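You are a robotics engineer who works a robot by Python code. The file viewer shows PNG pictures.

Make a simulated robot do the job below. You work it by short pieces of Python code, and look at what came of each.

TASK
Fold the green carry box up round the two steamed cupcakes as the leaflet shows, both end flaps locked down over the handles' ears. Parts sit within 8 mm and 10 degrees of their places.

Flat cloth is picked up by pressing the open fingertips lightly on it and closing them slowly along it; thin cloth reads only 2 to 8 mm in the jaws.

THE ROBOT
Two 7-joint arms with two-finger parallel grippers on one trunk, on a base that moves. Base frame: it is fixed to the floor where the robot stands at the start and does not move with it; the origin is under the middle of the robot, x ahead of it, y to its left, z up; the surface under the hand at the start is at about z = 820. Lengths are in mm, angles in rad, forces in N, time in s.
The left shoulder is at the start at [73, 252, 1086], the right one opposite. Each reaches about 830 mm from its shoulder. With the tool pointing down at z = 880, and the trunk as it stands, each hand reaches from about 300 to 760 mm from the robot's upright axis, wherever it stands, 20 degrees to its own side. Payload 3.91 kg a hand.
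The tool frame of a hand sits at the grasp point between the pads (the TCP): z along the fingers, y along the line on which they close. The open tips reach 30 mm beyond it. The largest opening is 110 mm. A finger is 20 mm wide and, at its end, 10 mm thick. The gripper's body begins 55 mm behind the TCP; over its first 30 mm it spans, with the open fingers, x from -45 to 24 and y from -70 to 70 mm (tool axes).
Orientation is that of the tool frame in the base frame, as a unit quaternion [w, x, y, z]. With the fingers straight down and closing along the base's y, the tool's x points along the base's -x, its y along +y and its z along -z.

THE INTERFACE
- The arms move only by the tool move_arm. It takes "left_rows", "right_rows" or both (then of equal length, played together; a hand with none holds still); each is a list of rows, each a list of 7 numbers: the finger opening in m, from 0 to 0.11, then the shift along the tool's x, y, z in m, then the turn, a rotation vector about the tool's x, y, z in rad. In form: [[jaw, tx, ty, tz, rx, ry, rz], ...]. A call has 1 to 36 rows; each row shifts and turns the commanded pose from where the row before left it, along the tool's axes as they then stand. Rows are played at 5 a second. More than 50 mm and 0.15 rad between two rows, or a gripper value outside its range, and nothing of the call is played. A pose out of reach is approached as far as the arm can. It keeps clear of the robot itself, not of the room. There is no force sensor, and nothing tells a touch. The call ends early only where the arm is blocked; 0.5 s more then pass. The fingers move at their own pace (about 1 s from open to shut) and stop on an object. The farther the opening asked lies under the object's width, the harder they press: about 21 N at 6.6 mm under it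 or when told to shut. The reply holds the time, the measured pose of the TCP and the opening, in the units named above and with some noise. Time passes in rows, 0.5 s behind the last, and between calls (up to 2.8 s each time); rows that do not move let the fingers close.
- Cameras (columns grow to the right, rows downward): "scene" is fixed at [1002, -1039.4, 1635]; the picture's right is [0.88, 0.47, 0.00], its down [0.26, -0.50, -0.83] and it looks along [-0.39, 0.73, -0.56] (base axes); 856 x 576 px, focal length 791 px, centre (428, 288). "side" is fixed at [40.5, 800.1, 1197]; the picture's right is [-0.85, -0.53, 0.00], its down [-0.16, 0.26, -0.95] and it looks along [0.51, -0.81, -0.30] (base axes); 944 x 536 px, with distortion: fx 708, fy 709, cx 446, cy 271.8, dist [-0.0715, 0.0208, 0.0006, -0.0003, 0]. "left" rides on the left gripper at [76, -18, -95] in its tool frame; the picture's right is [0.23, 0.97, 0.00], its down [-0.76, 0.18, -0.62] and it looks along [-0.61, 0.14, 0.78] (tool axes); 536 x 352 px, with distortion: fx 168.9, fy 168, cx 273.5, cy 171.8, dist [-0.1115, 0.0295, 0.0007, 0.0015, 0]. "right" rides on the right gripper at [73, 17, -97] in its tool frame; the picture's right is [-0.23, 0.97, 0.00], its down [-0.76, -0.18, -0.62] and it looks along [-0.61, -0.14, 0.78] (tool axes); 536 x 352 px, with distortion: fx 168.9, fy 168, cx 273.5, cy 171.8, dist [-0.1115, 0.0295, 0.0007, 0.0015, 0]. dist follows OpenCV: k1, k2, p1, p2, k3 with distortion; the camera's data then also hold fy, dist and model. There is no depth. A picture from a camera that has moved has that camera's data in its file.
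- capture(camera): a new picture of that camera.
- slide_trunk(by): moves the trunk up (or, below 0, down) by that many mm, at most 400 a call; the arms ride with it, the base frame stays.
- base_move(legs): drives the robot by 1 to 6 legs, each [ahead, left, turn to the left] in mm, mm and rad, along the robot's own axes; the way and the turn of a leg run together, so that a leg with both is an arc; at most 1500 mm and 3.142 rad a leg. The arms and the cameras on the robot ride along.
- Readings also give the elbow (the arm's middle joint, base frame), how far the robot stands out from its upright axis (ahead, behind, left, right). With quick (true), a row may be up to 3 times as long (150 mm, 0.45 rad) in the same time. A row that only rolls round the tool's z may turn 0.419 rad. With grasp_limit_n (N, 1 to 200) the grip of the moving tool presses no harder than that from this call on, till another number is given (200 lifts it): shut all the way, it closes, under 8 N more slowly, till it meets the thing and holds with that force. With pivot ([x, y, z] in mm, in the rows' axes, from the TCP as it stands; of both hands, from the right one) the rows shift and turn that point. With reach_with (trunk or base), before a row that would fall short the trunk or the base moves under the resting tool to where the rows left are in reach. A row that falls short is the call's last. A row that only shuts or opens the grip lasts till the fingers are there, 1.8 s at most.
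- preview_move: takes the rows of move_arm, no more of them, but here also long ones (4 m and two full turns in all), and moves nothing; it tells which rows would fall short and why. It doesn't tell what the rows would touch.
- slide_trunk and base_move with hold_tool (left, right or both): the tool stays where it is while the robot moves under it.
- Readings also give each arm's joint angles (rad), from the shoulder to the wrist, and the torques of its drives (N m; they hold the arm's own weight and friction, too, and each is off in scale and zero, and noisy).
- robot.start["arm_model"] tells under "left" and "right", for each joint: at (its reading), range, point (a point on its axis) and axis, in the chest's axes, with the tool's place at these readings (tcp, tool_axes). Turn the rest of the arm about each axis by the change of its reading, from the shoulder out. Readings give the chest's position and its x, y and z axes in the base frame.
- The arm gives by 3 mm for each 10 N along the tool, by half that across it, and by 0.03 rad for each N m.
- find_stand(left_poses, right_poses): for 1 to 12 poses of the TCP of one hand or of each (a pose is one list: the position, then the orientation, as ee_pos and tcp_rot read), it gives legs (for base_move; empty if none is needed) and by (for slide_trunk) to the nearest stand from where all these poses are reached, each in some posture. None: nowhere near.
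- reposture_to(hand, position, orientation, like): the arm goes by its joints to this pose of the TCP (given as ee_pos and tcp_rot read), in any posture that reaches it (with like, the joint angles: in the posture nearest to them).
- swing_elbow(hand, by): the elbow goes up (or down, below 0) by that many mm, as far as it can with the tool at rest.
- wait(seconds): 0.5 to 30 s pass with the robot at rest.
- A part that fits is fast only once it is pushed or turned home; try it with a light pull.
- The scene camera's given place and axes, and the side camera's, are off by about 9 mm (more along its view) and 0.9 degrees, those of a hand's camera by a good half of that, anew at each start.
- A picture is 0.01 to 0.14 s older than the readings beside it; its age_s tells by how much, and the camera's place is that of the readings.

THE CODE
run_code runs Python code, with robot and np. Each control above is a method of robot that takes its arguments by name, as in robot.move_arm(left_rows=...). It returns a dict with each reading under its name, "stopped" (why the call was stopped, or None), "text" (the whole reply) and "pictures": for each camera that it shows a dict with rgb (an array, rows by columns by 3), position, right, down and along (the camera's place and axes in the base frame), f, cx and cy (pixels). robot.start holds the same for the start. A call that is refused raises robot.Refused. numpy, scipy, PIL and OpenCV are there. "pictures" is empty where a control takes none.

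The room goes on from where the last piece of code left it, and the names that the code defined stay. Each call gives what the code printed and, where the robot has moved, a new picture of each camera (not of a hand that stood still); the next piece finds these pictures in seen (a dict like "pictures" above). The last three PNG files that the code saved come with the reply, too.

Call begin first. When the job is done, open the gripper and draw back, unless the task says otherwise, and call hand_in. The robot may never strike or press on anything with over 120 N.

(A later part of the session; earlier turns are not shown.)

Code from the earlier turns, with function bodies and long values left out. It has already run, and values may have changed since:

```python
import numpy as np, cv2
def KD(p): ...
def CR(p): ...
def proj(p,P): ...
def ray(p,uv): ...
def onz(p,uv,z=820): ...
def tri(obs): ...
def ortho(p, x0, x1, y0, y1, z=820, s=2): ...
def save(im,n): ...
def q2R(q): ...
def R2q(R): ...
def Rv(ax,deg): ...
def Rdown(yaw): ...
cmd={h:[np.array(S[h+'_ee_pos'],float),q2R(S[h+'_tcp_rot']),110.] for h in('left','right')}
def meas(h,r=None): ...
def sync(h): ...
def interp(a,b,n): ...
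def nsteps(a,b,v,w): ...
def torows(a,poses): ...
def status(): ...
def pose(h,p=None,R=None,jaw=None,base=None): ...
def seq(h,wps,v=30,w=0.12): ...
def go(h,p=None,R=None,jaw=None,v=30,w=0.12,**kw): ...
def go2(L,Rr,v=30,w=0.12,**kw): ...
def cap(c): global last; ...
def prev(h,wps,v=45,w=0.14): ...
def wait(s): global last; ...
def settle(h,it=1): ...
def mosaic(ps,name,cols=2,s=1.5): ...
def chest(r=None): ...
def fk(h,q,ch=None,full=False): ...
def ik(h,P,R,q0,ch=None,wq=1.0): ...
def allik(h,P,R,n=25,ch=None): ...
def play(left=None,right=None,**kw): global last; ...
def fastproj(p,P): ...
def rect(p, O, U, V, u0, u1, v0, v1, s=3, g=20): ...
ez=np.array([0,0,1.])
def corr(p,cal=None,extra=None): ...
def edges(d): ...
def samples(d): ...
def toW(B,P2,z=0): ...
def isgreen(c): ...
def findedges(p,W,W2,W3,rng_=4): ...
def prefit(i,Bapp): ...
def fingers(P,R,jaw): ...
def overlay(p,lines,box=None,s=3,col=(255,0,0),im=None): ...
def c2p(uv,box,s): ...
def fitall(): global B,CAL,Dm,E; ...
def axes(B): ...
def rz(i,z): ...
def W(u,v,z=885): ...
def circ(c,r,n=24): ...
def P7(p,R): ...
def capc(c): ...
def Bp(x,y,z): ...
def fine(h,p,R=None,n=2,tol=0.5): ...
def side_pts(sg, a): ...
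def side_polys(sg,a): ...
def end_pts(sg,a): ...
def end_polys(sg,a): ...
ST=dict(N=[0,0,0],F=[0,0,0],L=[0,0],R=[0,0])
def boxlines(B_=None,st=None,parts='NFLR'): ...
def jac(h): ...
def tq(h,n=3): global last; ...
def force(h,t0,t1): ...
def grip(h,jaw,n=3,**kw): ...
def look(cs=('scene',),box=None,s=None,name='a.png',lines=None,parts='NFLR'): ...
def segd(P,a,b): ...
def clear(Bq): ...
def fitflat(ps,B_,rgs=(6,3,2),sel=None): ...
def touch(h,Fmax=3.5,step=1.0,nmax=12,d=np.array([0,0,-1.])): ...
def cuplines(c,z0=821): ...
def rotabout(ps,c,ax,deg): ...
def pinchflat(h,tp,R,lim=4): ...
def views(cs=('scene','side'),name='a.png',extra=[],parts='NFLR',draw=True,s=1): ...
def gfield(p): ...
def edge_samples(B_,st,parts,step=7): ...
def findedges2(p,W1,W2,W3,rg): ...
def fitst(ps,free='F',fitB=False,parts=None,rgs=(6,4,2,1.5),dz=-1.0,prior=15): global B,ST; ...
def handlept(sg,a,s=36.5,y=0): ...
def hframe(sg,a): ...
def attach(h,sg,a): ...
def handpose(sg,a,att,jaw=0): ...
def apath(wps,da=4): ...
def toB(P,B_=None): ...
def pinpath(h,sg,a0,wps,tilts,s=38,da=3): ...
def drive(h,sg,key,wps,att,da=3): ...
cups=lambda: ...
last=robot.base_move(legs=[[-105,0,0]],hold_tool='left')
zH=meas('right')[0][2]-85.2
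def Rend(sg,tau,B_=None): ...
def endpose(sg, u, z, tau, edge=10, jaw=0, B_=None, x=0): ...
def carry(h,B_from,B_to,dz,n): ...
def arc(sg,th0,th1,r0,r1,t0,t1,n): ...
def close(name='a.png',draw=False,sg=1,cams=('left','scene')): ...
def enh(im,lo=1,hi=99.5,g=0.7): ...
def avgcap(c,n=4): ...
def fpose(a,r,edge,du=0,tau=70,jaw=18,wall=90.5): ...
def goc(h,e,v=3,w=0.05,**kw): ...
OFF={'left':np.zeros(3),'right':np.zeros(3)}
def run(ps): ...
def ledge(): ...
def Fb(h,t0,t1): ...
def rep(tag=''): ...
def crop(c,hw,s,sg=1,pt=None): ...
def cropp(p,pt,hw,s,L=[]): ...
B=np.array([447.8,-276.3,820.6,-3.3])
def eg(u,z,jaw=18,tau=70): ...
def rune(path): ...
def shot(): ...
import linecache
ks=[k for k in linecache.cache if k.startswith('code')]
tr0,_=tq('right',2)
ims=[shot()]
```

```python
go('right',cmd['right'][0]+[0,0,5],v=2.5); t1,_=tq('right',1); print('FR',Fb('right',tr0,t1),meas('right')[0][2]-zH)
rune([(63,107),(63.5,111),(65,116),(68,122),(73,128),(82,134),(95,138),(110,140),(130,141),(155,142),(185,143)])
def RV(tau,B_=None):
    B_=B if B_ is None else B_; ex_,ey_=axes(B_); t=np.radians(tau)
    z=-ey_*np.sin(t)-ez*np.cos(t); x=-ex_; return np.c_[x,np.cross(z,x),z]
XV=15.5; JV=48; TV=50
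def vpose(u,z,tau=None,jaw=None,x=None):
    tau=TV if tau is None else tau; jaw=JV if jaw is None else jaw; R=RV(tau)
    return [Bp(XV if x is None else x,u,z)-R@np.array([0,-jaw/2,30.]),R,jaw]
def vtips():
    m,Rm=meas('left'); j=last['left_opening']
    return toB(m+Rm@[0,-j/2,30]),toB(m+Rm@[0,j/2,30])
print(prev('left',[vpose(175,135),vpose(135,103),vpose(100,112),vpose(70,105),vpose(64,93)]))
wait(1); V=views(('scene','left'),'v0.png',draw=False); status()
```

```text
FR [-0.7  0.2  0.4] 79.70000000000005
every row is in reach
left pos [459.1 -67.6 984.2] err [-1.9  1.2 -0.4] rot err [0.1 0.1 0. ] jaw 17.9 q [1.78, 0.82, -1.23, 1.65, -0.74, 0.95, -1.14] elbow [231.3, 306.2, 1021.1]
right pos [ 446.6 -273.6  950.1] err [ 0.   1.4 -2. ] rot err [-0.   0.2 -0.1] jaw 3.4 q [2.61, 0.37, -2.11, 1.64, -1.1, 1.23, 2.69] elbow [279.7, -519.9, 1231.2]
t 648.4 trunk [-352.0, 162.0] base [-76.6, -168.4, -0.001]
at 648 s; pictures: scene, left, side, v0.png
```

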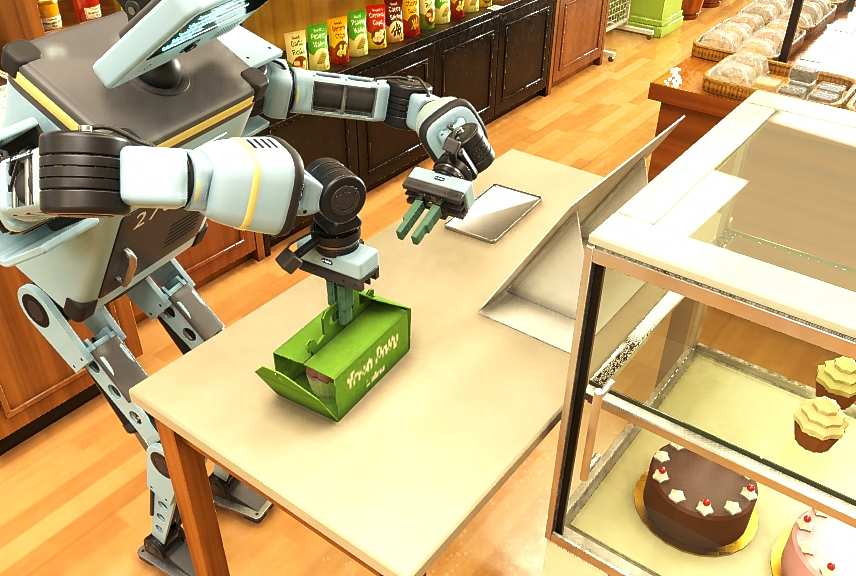

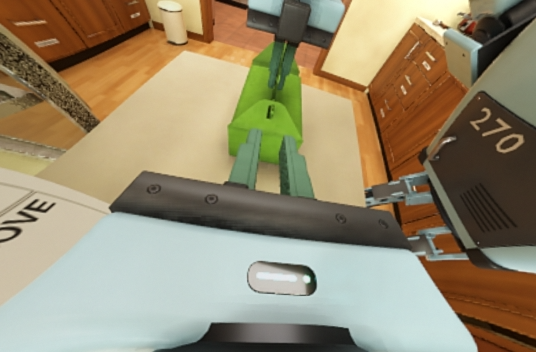

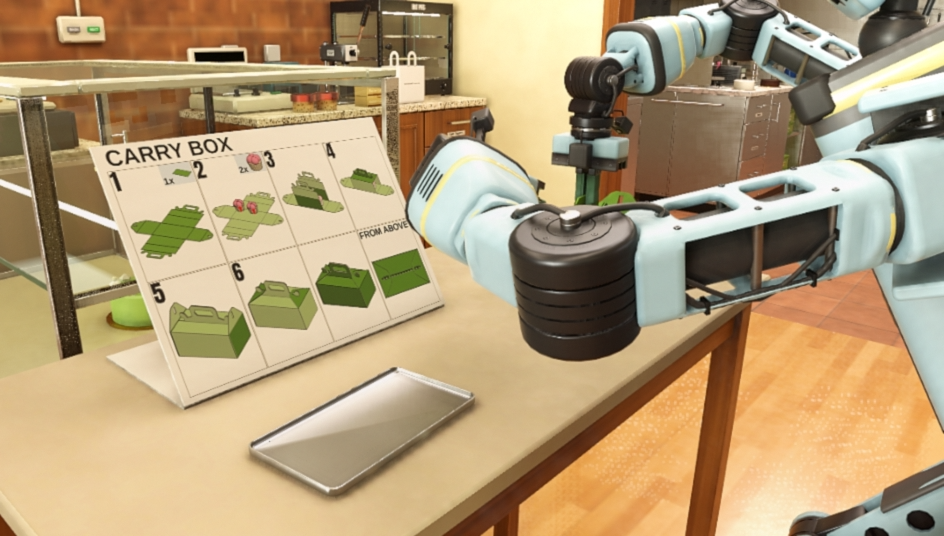

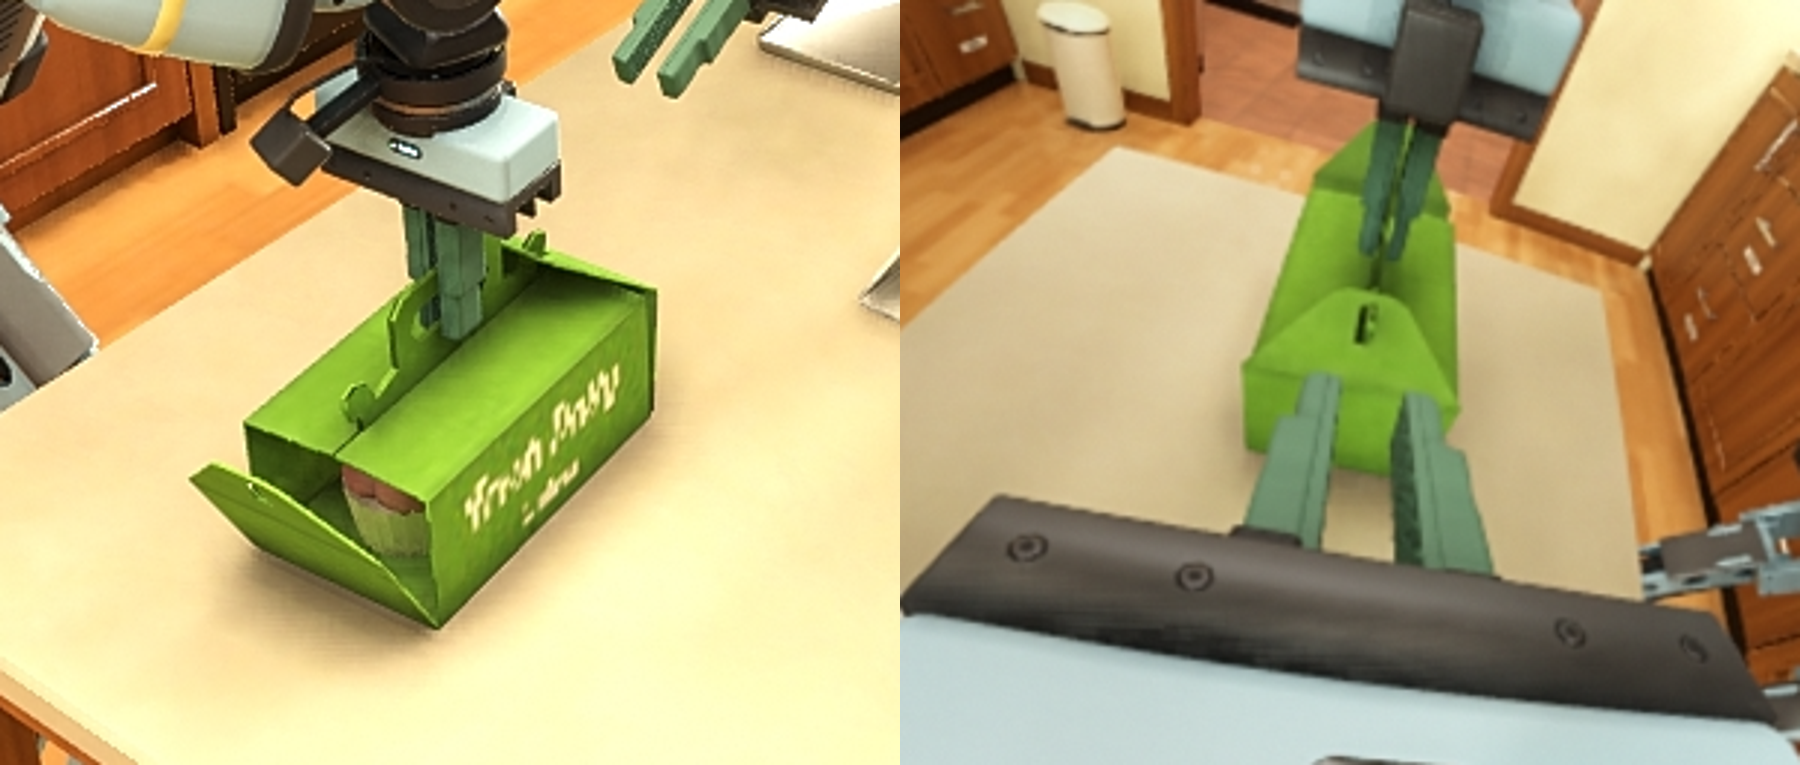

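```python
v=vpose(170,140); go('left',v[0],v[1],v[2],v=15,w=0.12)
v=vpose(92,120); go('left',v[0],v[1],v=12); print(fine('left',v[0],v[1]))
OFF['left']=cmd['left'][0]-v[0]; ROFF=cmd['left'][1]@v[1].T; print(OFF, vtips())
tl0,_=tq('left',3)
ST['L']=[86,146]; ST['N']=[90.5,179,90]; ST['F']=[89.5,179,90]
pl=avgcap('left',4); ps=avgcap('scene',3); L=boxlines(parts='NFL')
save(np.vstack([np.hstack([cropp(pl,Bp(0,72,95),55,8),cropp(pl,Bp(0,72,95),55,8,L)]),np.hstack([cropp(ps,Bp(15,80,85),55,8),cropp(ps,Bp(15,80,85),55,8,L)])]),'c0.png'); status()
```

```text
[ 1.3 -1.6 -1.8]
{'left': array([ 1.3, -1.2, -0.5]), 'right': array([0., 0., 0.])} (array([ 16.9,  90.5, 118. ]), array([ 17.1, 121.5,  81.4]))
left pos [ 472.  -148.6  939.7] err [-0.  -0.4 -1.3] rot err [0.3 0.3 0. ] jaw 47.9 q [1.79, 0.54, -1.2, 1.58, -1.28, 1.1, -2.32] elbow [282.7, 225.4, 1006.8]
right pos [ 446.6 -274.8  950.3] err [ 0.   0.2 -1.8] rot err [-0.   0.2 -0.1] jaw 3.4 q [2.61, 0.37, -2.11, 1.64, -1.1, 1.23, 2.69] elbow [280.9, -518.6, 1231.4]
t 656.8 trunk [-352.0, 162.0] base [-76.6, -168.4, -0.001]
at 657 s; pictures: scene, left, side, c0.png
```

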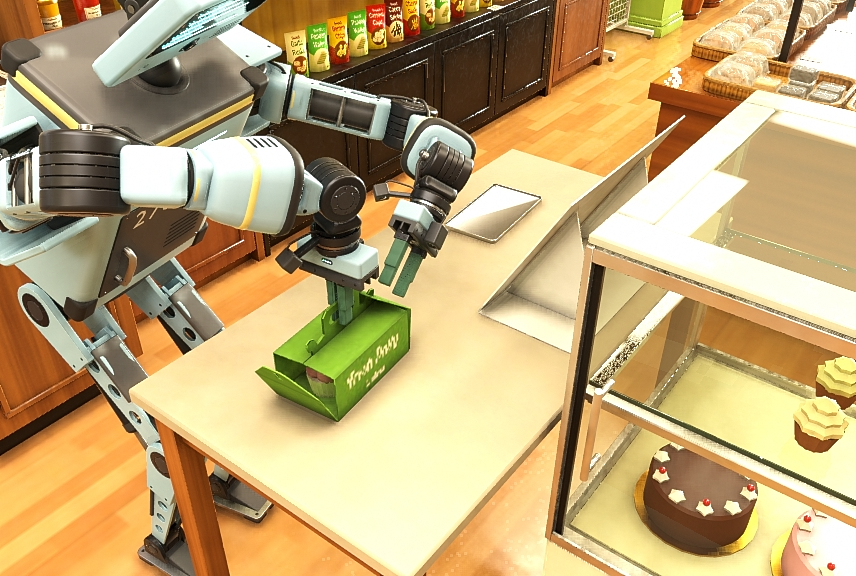

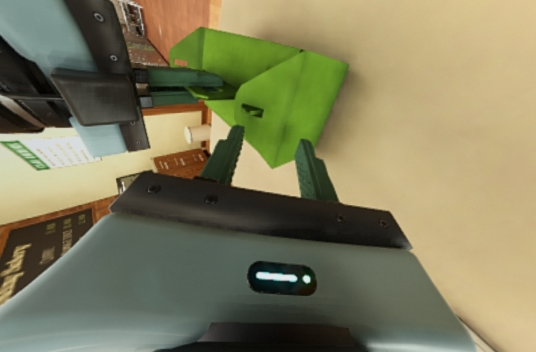

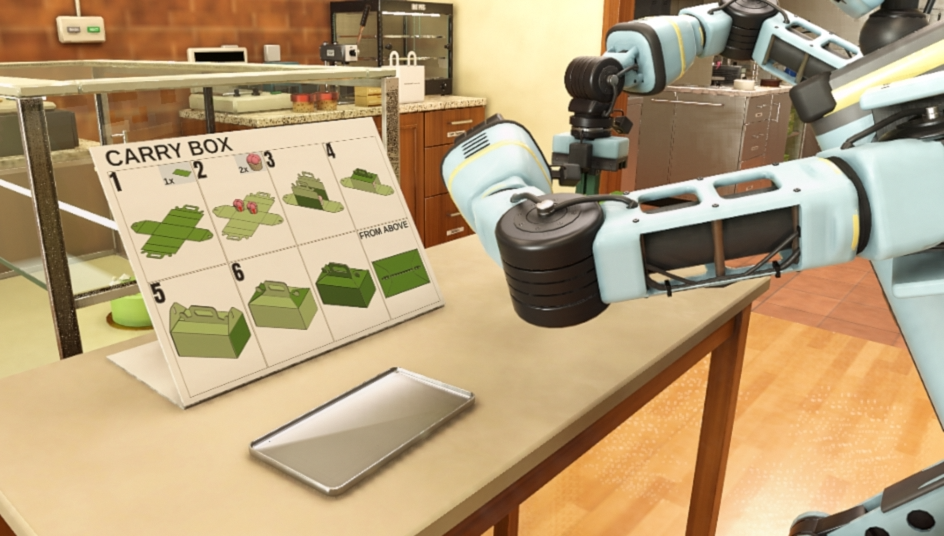

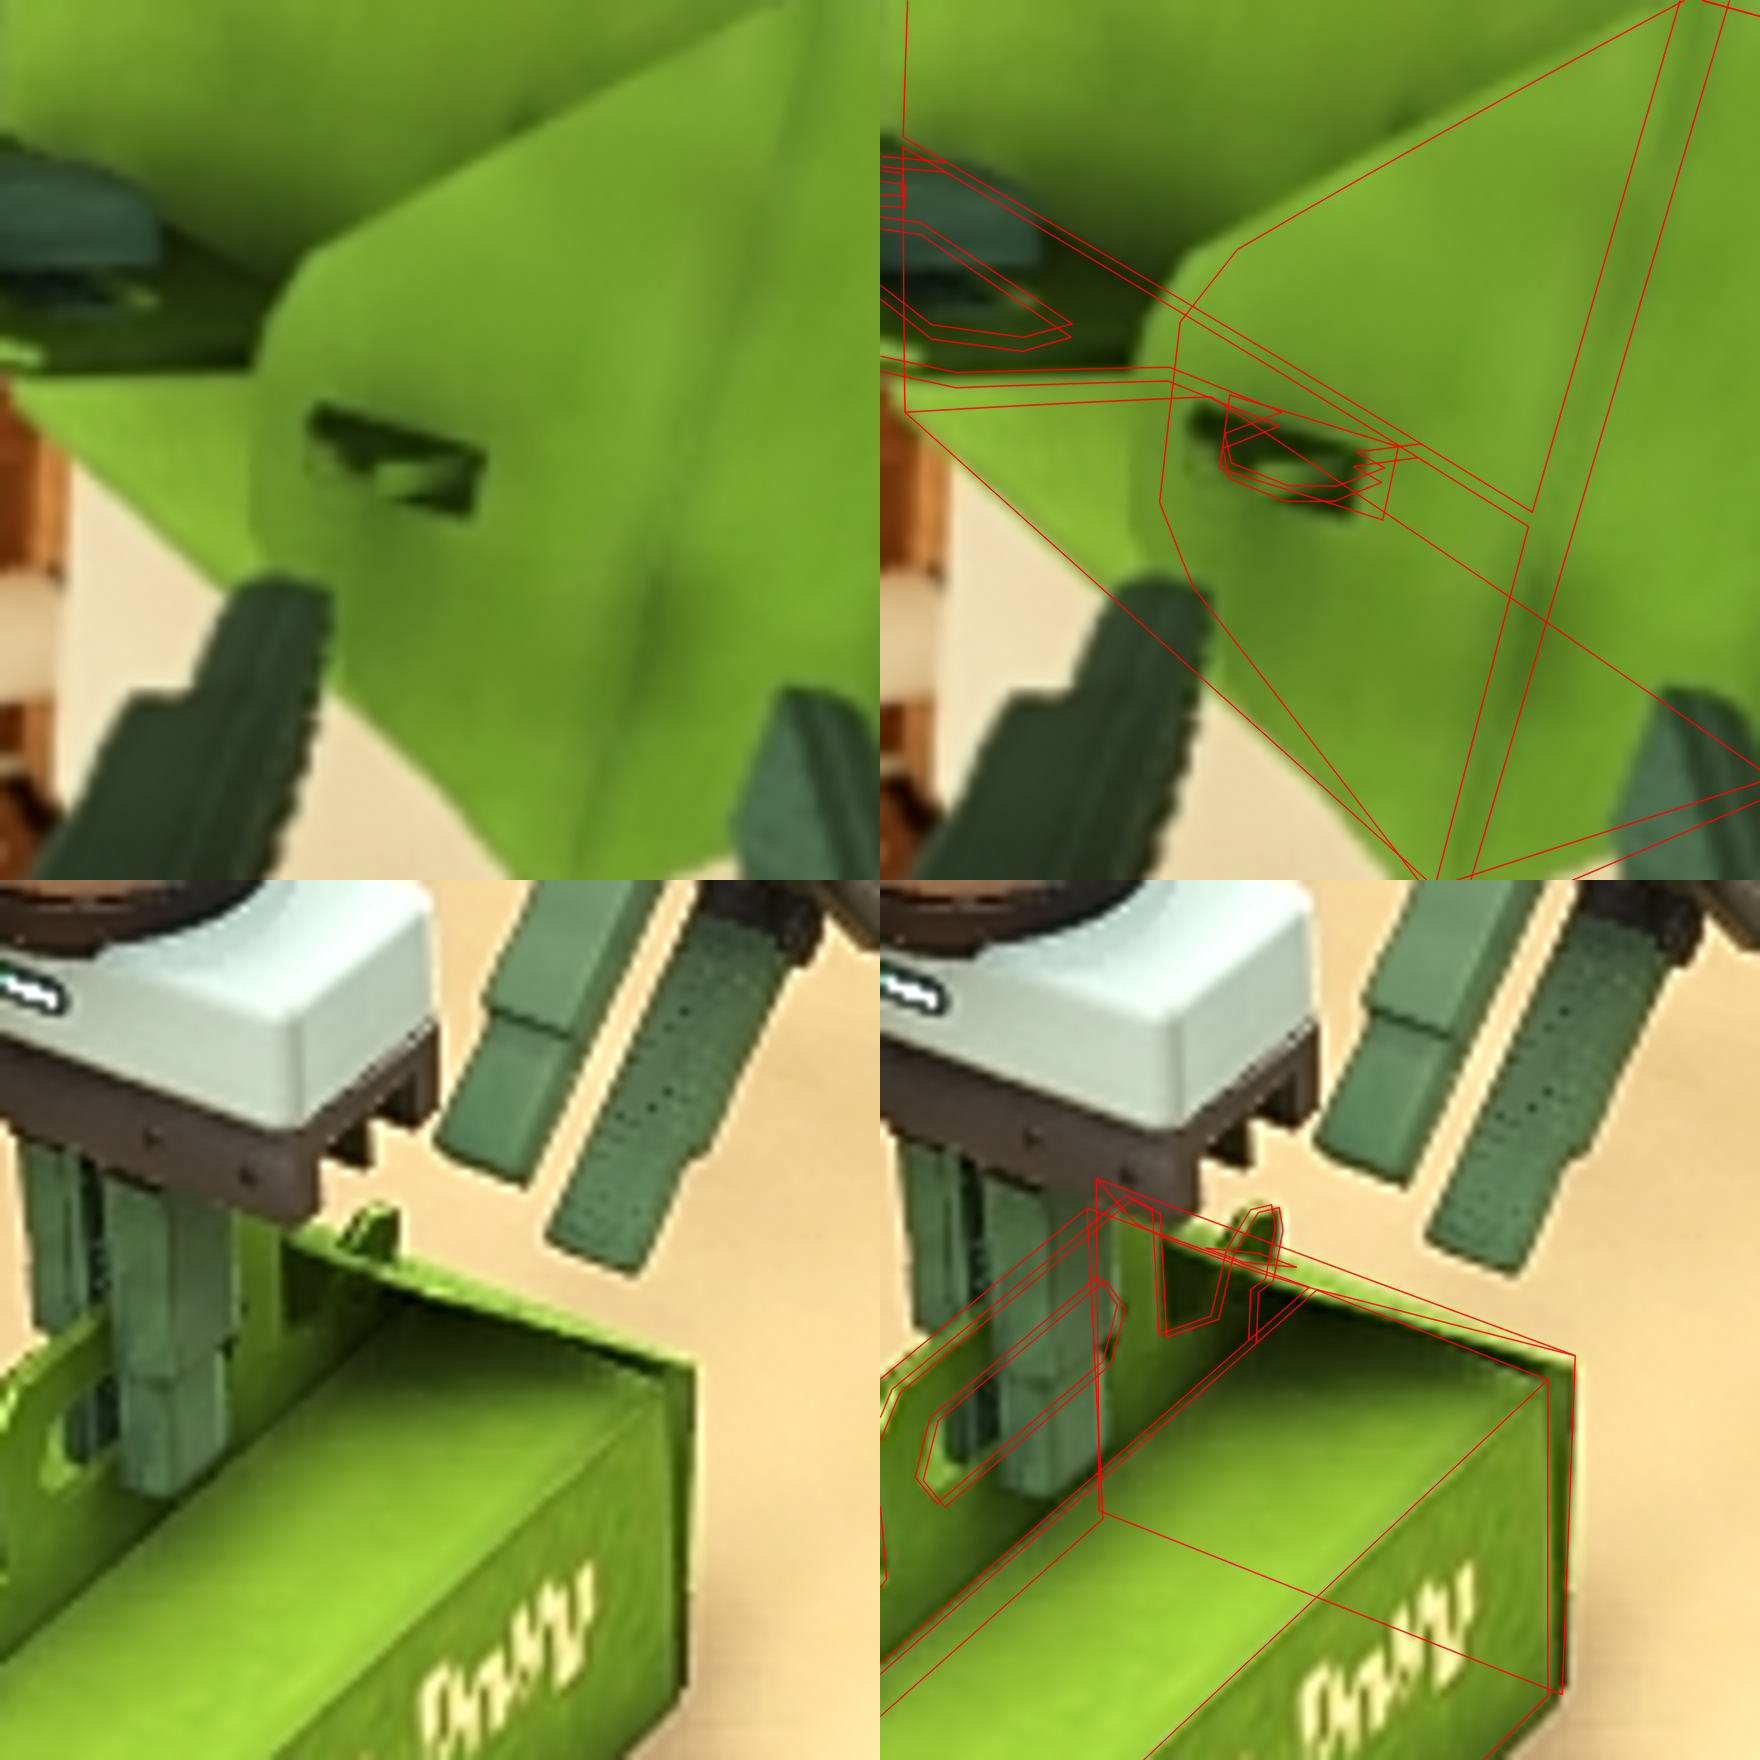

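```python
def runv(path): return run([vpose(*p) for p in path])
def repv(tag=''):
    t1,_=tq('left',2); a,b=vtips()
    print(tag,'P1',a,'P2',b,'F',Fb('left',tl0,t1),'holder',toB(meas('right')[0]))
def shot():
    return np.vstack([crop('left',37,600/74,pt=Bp(0,72,93))[:600,:600],crop('scene',37,600/74,pt=Bp(25,85,85))[:600,:600]])
ims=[]
runv([(88,116),(84,112),(80,108),(77,105),(74.5,102.5),(73,100.5),(72,99)]); repv('a'); ims.append(shot())
runv([(71.5,97.7),(71,96.5)]); repv('b'); ims.append(shot())
runv([(70.5,95.5),(70,94.8)]); repv('c'); ims.append(shot())
save(np.hstack(ims),'c0.png')
```

```text
a P1 [15.6 72.1 99.2] P2 [ 15.7 103.2  62.5] F [-1.2  1.4  1.7] holder [ -1.4   1.3 129.7]
b P1 [17.2 71.3 96.4] P2 [ 17.3 102.5  59.2] F [-2.1  2.2  3.5] holder [ -1.4   1.3 129.2]
c P1 [16.  70.3 94.5] P2 [ 16.2 101.2  57.3] F [0.4 2.2 3. ] holder [ -1.4   1.9 131. ]
at 663 s; pictures: scene, left, side, c0.png
```

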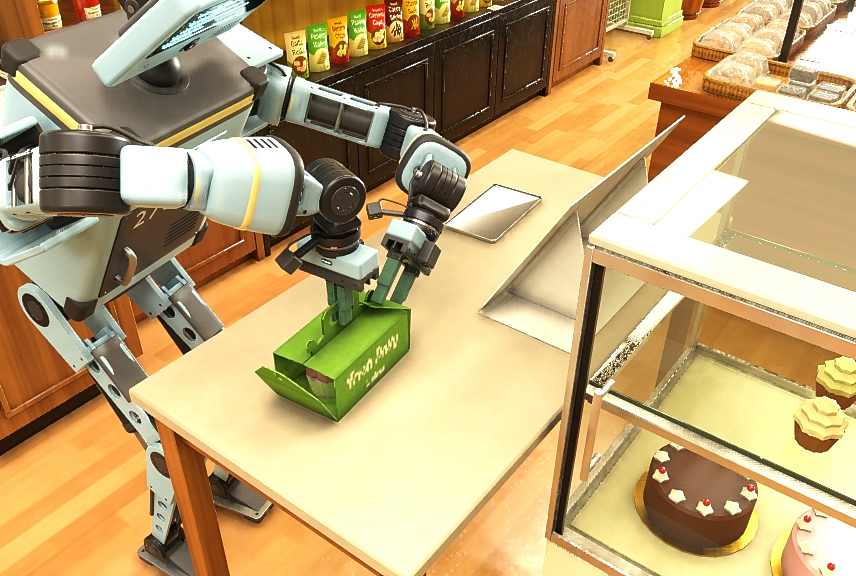

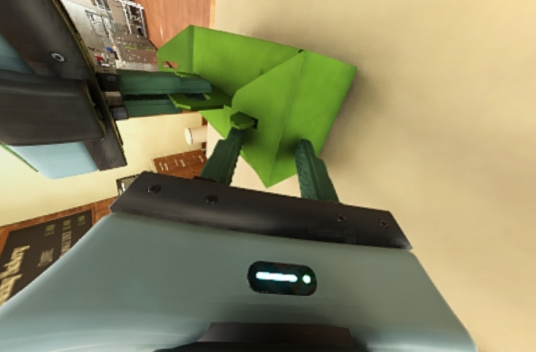

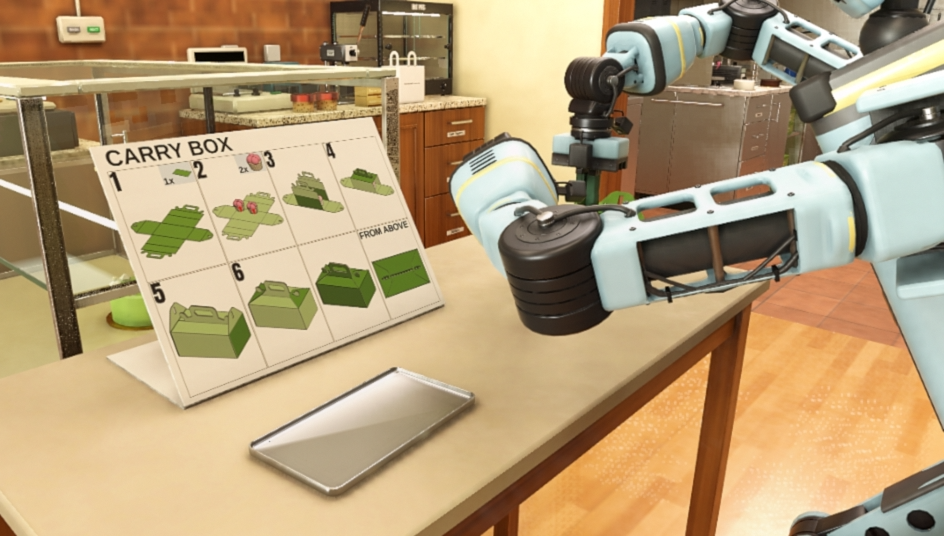

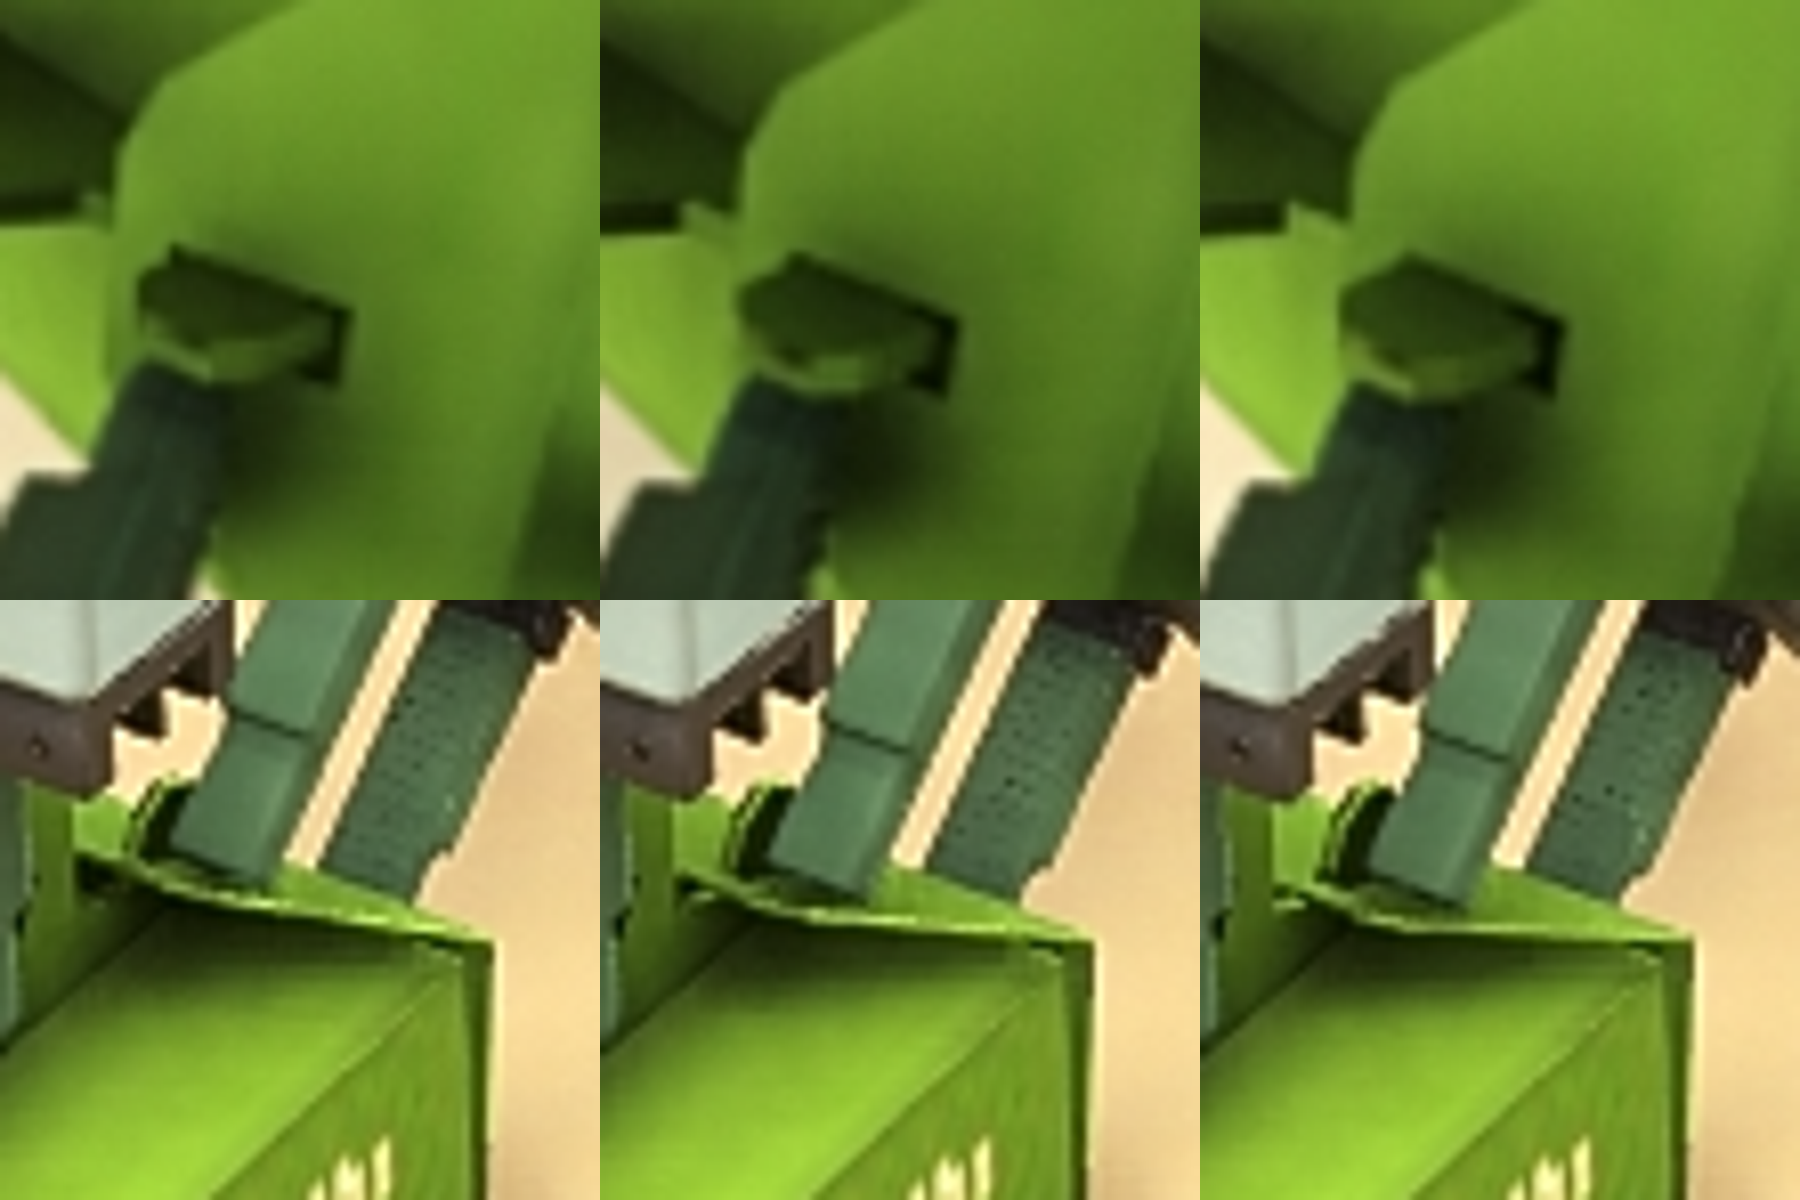

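```python
ims=[]
runv([(69,94.4),(68,94.4)]); repv('a'); ims.append(shot())
runv([(67,94.5),(66,94.6)]); repv('b'); ims.append(shot())
runv([(65,94.8),(64,95)]); repv('c'); ims.append(shot())
save(np.hstack(ims),'c0.png')
```

```text
a P1 [16.  70.2 94.4] P2 [ 16.2 101.1  57.1] F [-0.5  3.7  5.2] holder [ -1.5   1.8 131. ]
b P1 [16.8 67.2 95.3] P2 [17.  97.9 58.3] F [-1.2  6.1  5.4] holder [ -1.9   1.  128.9]
c P1 [17.4 66.7 95.5] P2 [17.6 97.9 58.2] F [-1.4  6.2  3.6] holder [ -1.6   0.6 128.8]
at 668 s; pictures: scene, left, side, c0.png
```

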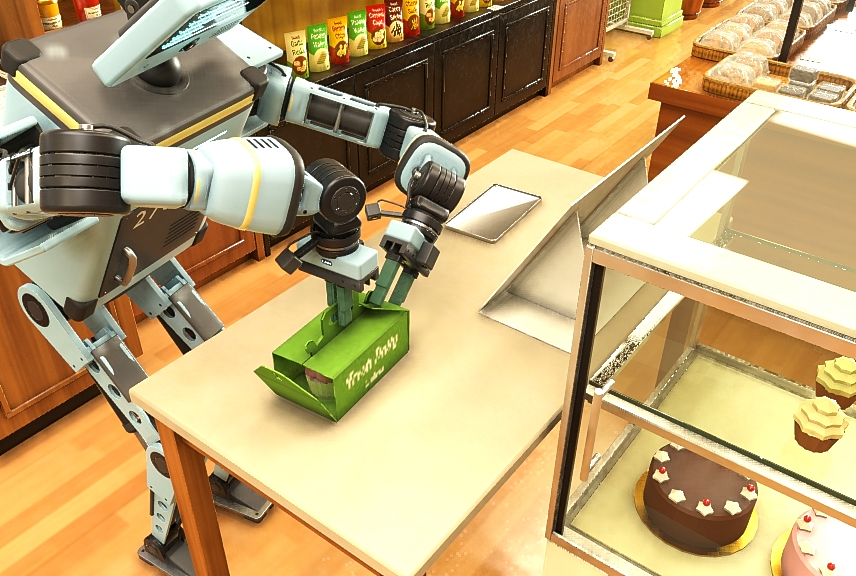

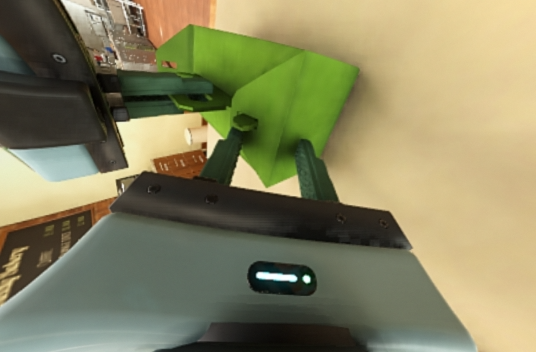

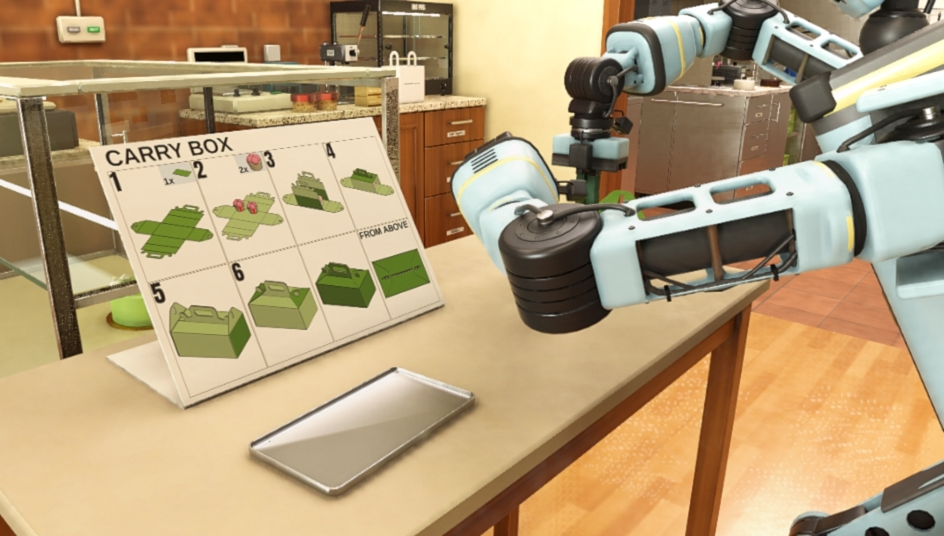

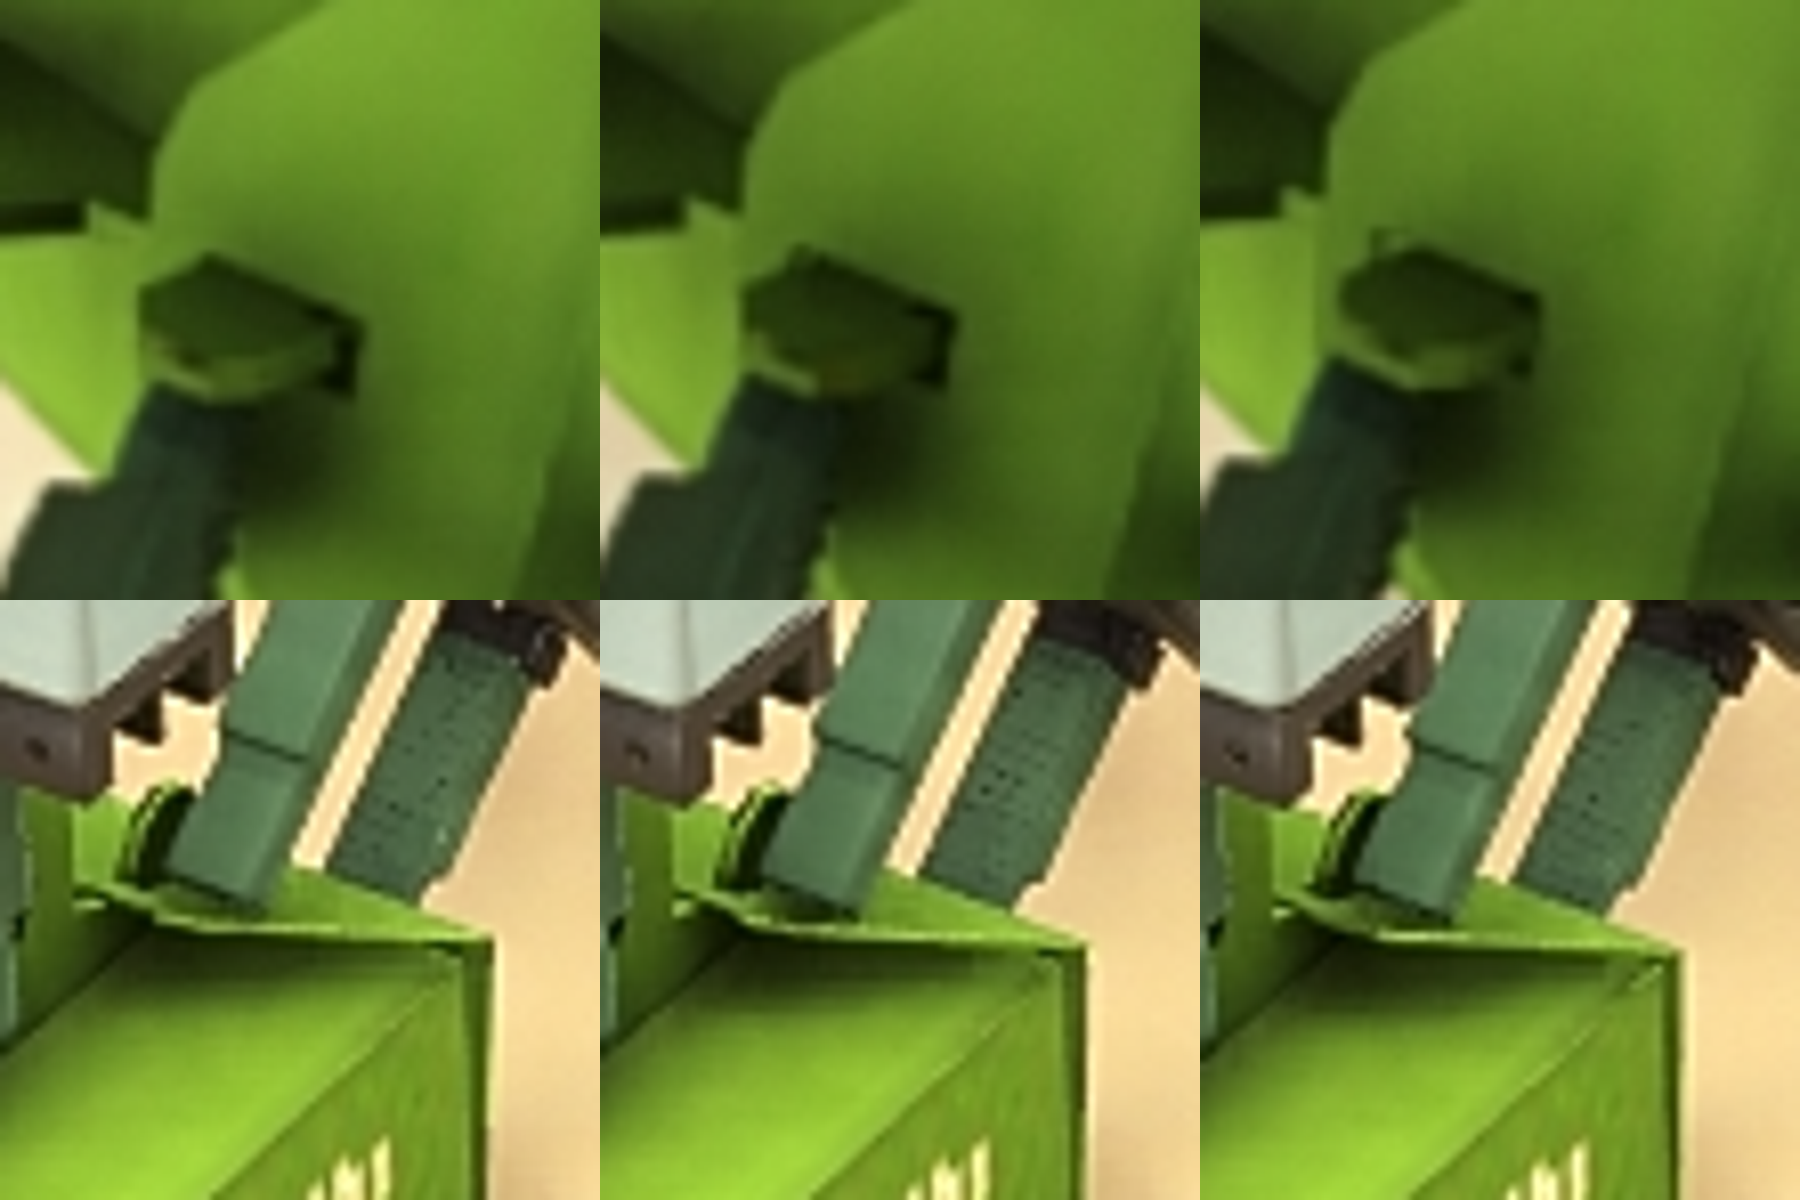

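```python
ims=[]
repv('a'); ims.append(shot())
runv([(63.5,95.1),(63,95.2)]); repv('b'); ims.append(shot())
runv([(62.5,95.3),(62,95.4)]); repv('c'); ims.append(shot())
save(np.hstack(ims),'c0.png')
```

```text
a P1 [17.5 66.6 95.5] P2 [17.6 97.8 58.2] F [-0.8  6.2  3.5] holder [ -1.6   0.6 128.8]
b P1 [17.8 66.2 95. ] P2 [17.9 97.4 57.7] F [-1.   6.6  3.6] holder [ -0.5   0.6 129.3]
c P1 [17.7 65.9 94.9] P2 [17.8 97.1 57.7] F [-0.5  6.9  3. ] holder [ -0.5   0.5 129.2]
at 672 s; pictures: scene, side, c0.png
```

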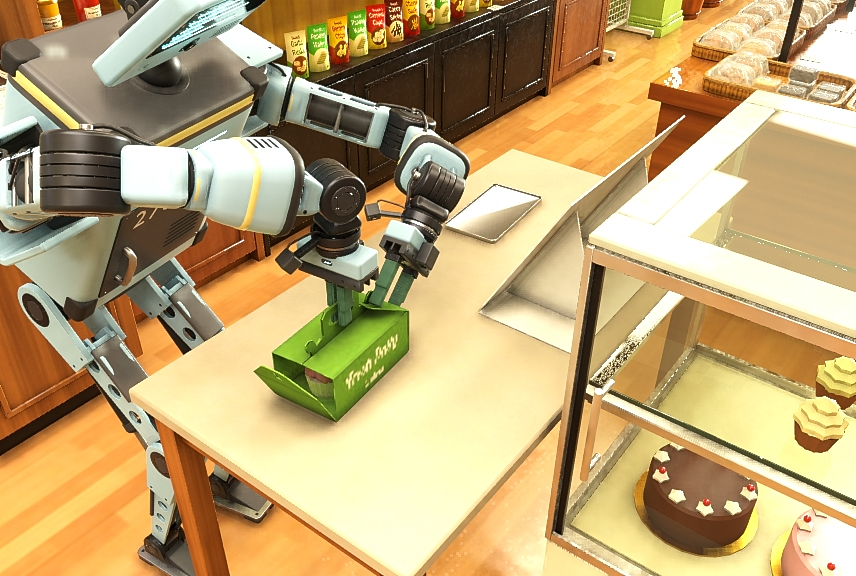

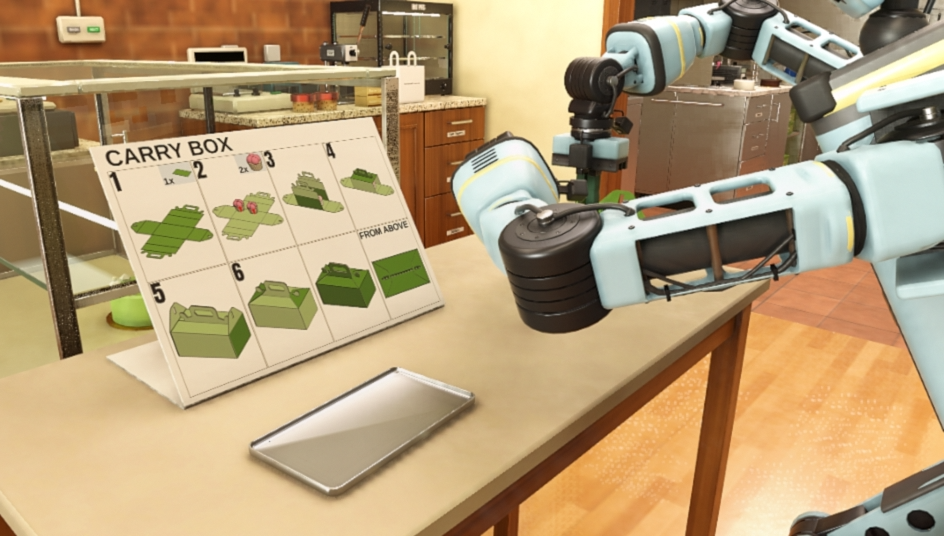

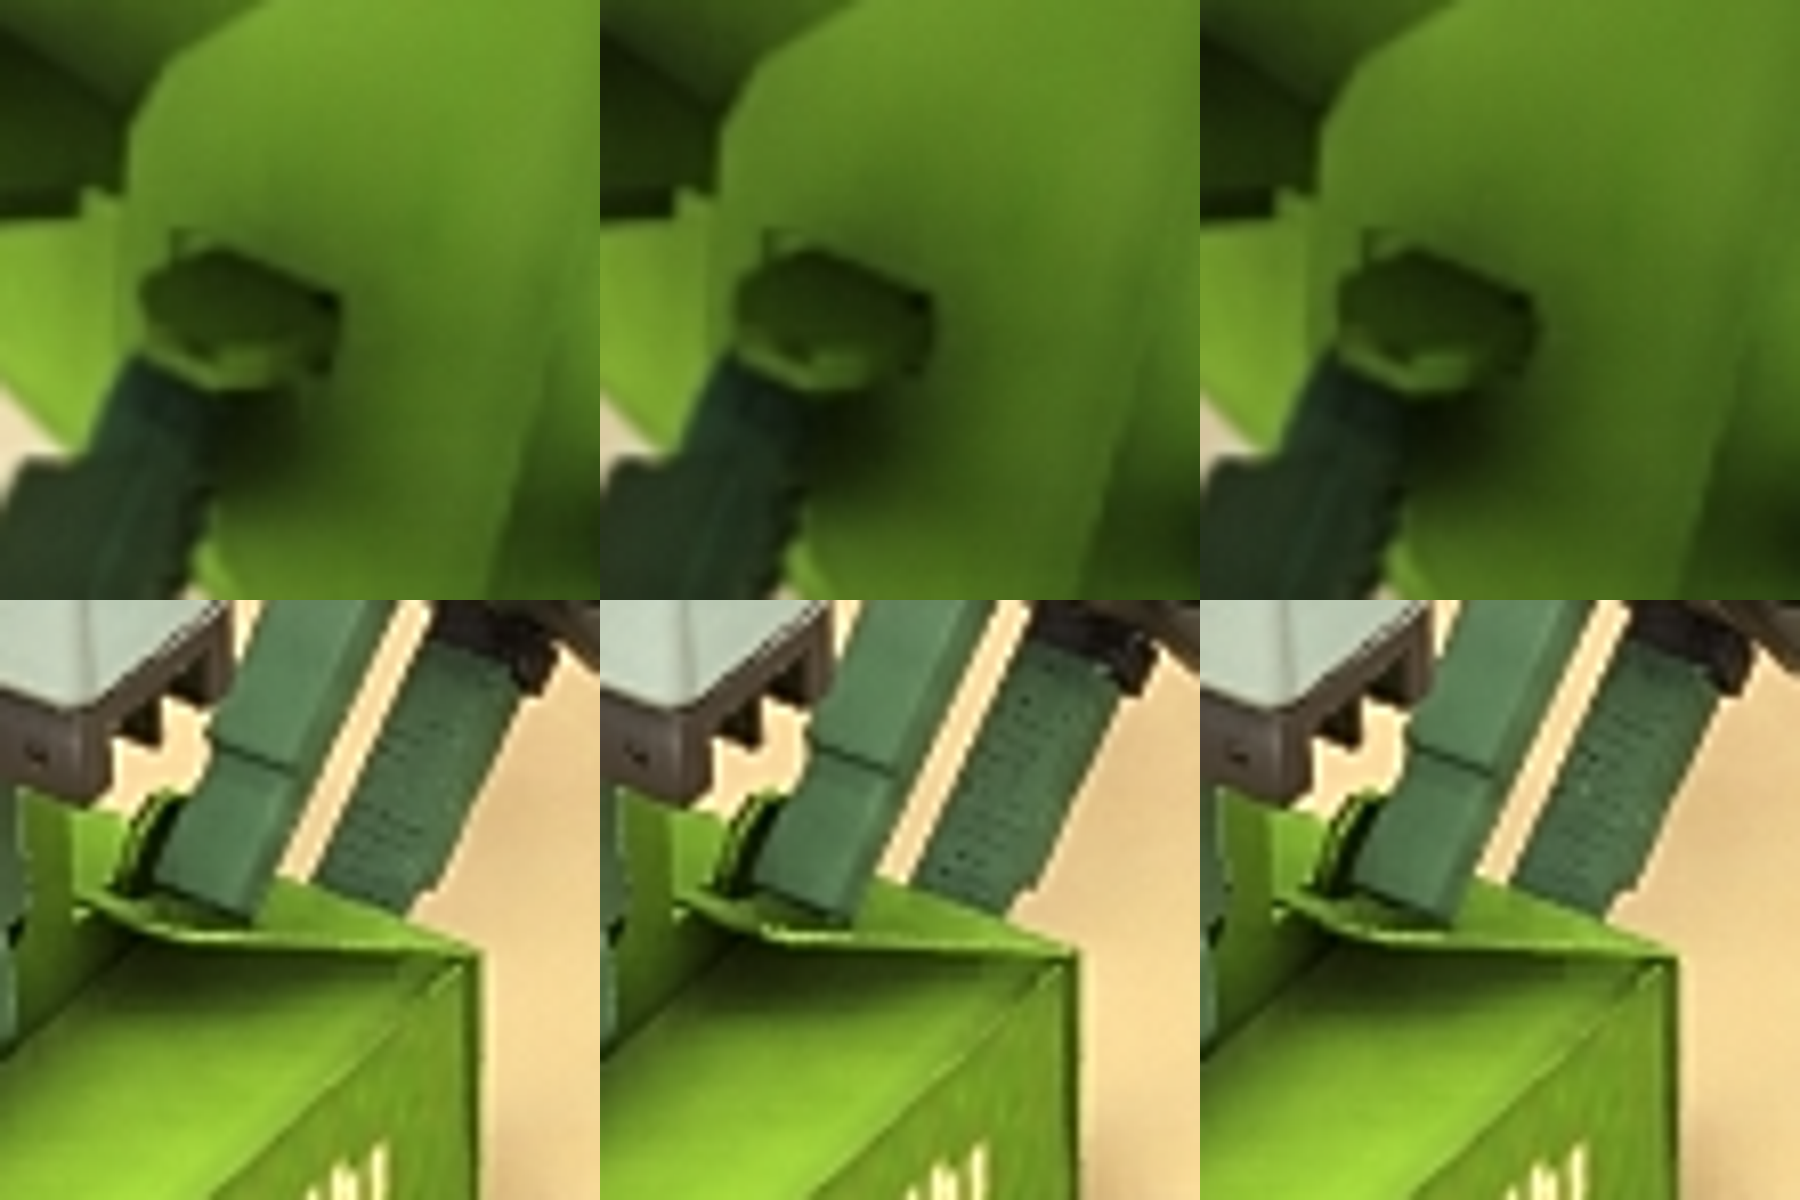

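```python
ims=[]
runv([(63.5,96.5),(64,98),(64.3,100),(64.3,102),(64.3,104)]); repv('a'); ims.append(shot())
runv([(65.5,105),(67,106),(69,107.5),(71,109)]); repv('b'); ims.append(shot())
runv([(74,112),(78,116)]); wait(2); repv('c'); ims.append(shot())
save(np.hstack(ims),'c0.png')
```

```text
a P1 [ 15.8  65.3 101. ] P2 [15.9 96.8 63.9] F [ 0.2  4.2 -1.5] holder [ -0.3   2.2 131.2]
b P1 [ 15.2  71.7 107.1] P2 [ 15.4 102.5  70.5] F [-1.3  0.5  0.3] holder [ -0.8   2.8 129.6]
c P1 [ 15.6  77.3 113.6] P2 [ 15.8 108.1  77. ] F [-1.3  0.  -0.1] holder [ -0.9   2.8 129.6]
at 680 s; pictures: scene, left, side, c0.png
```

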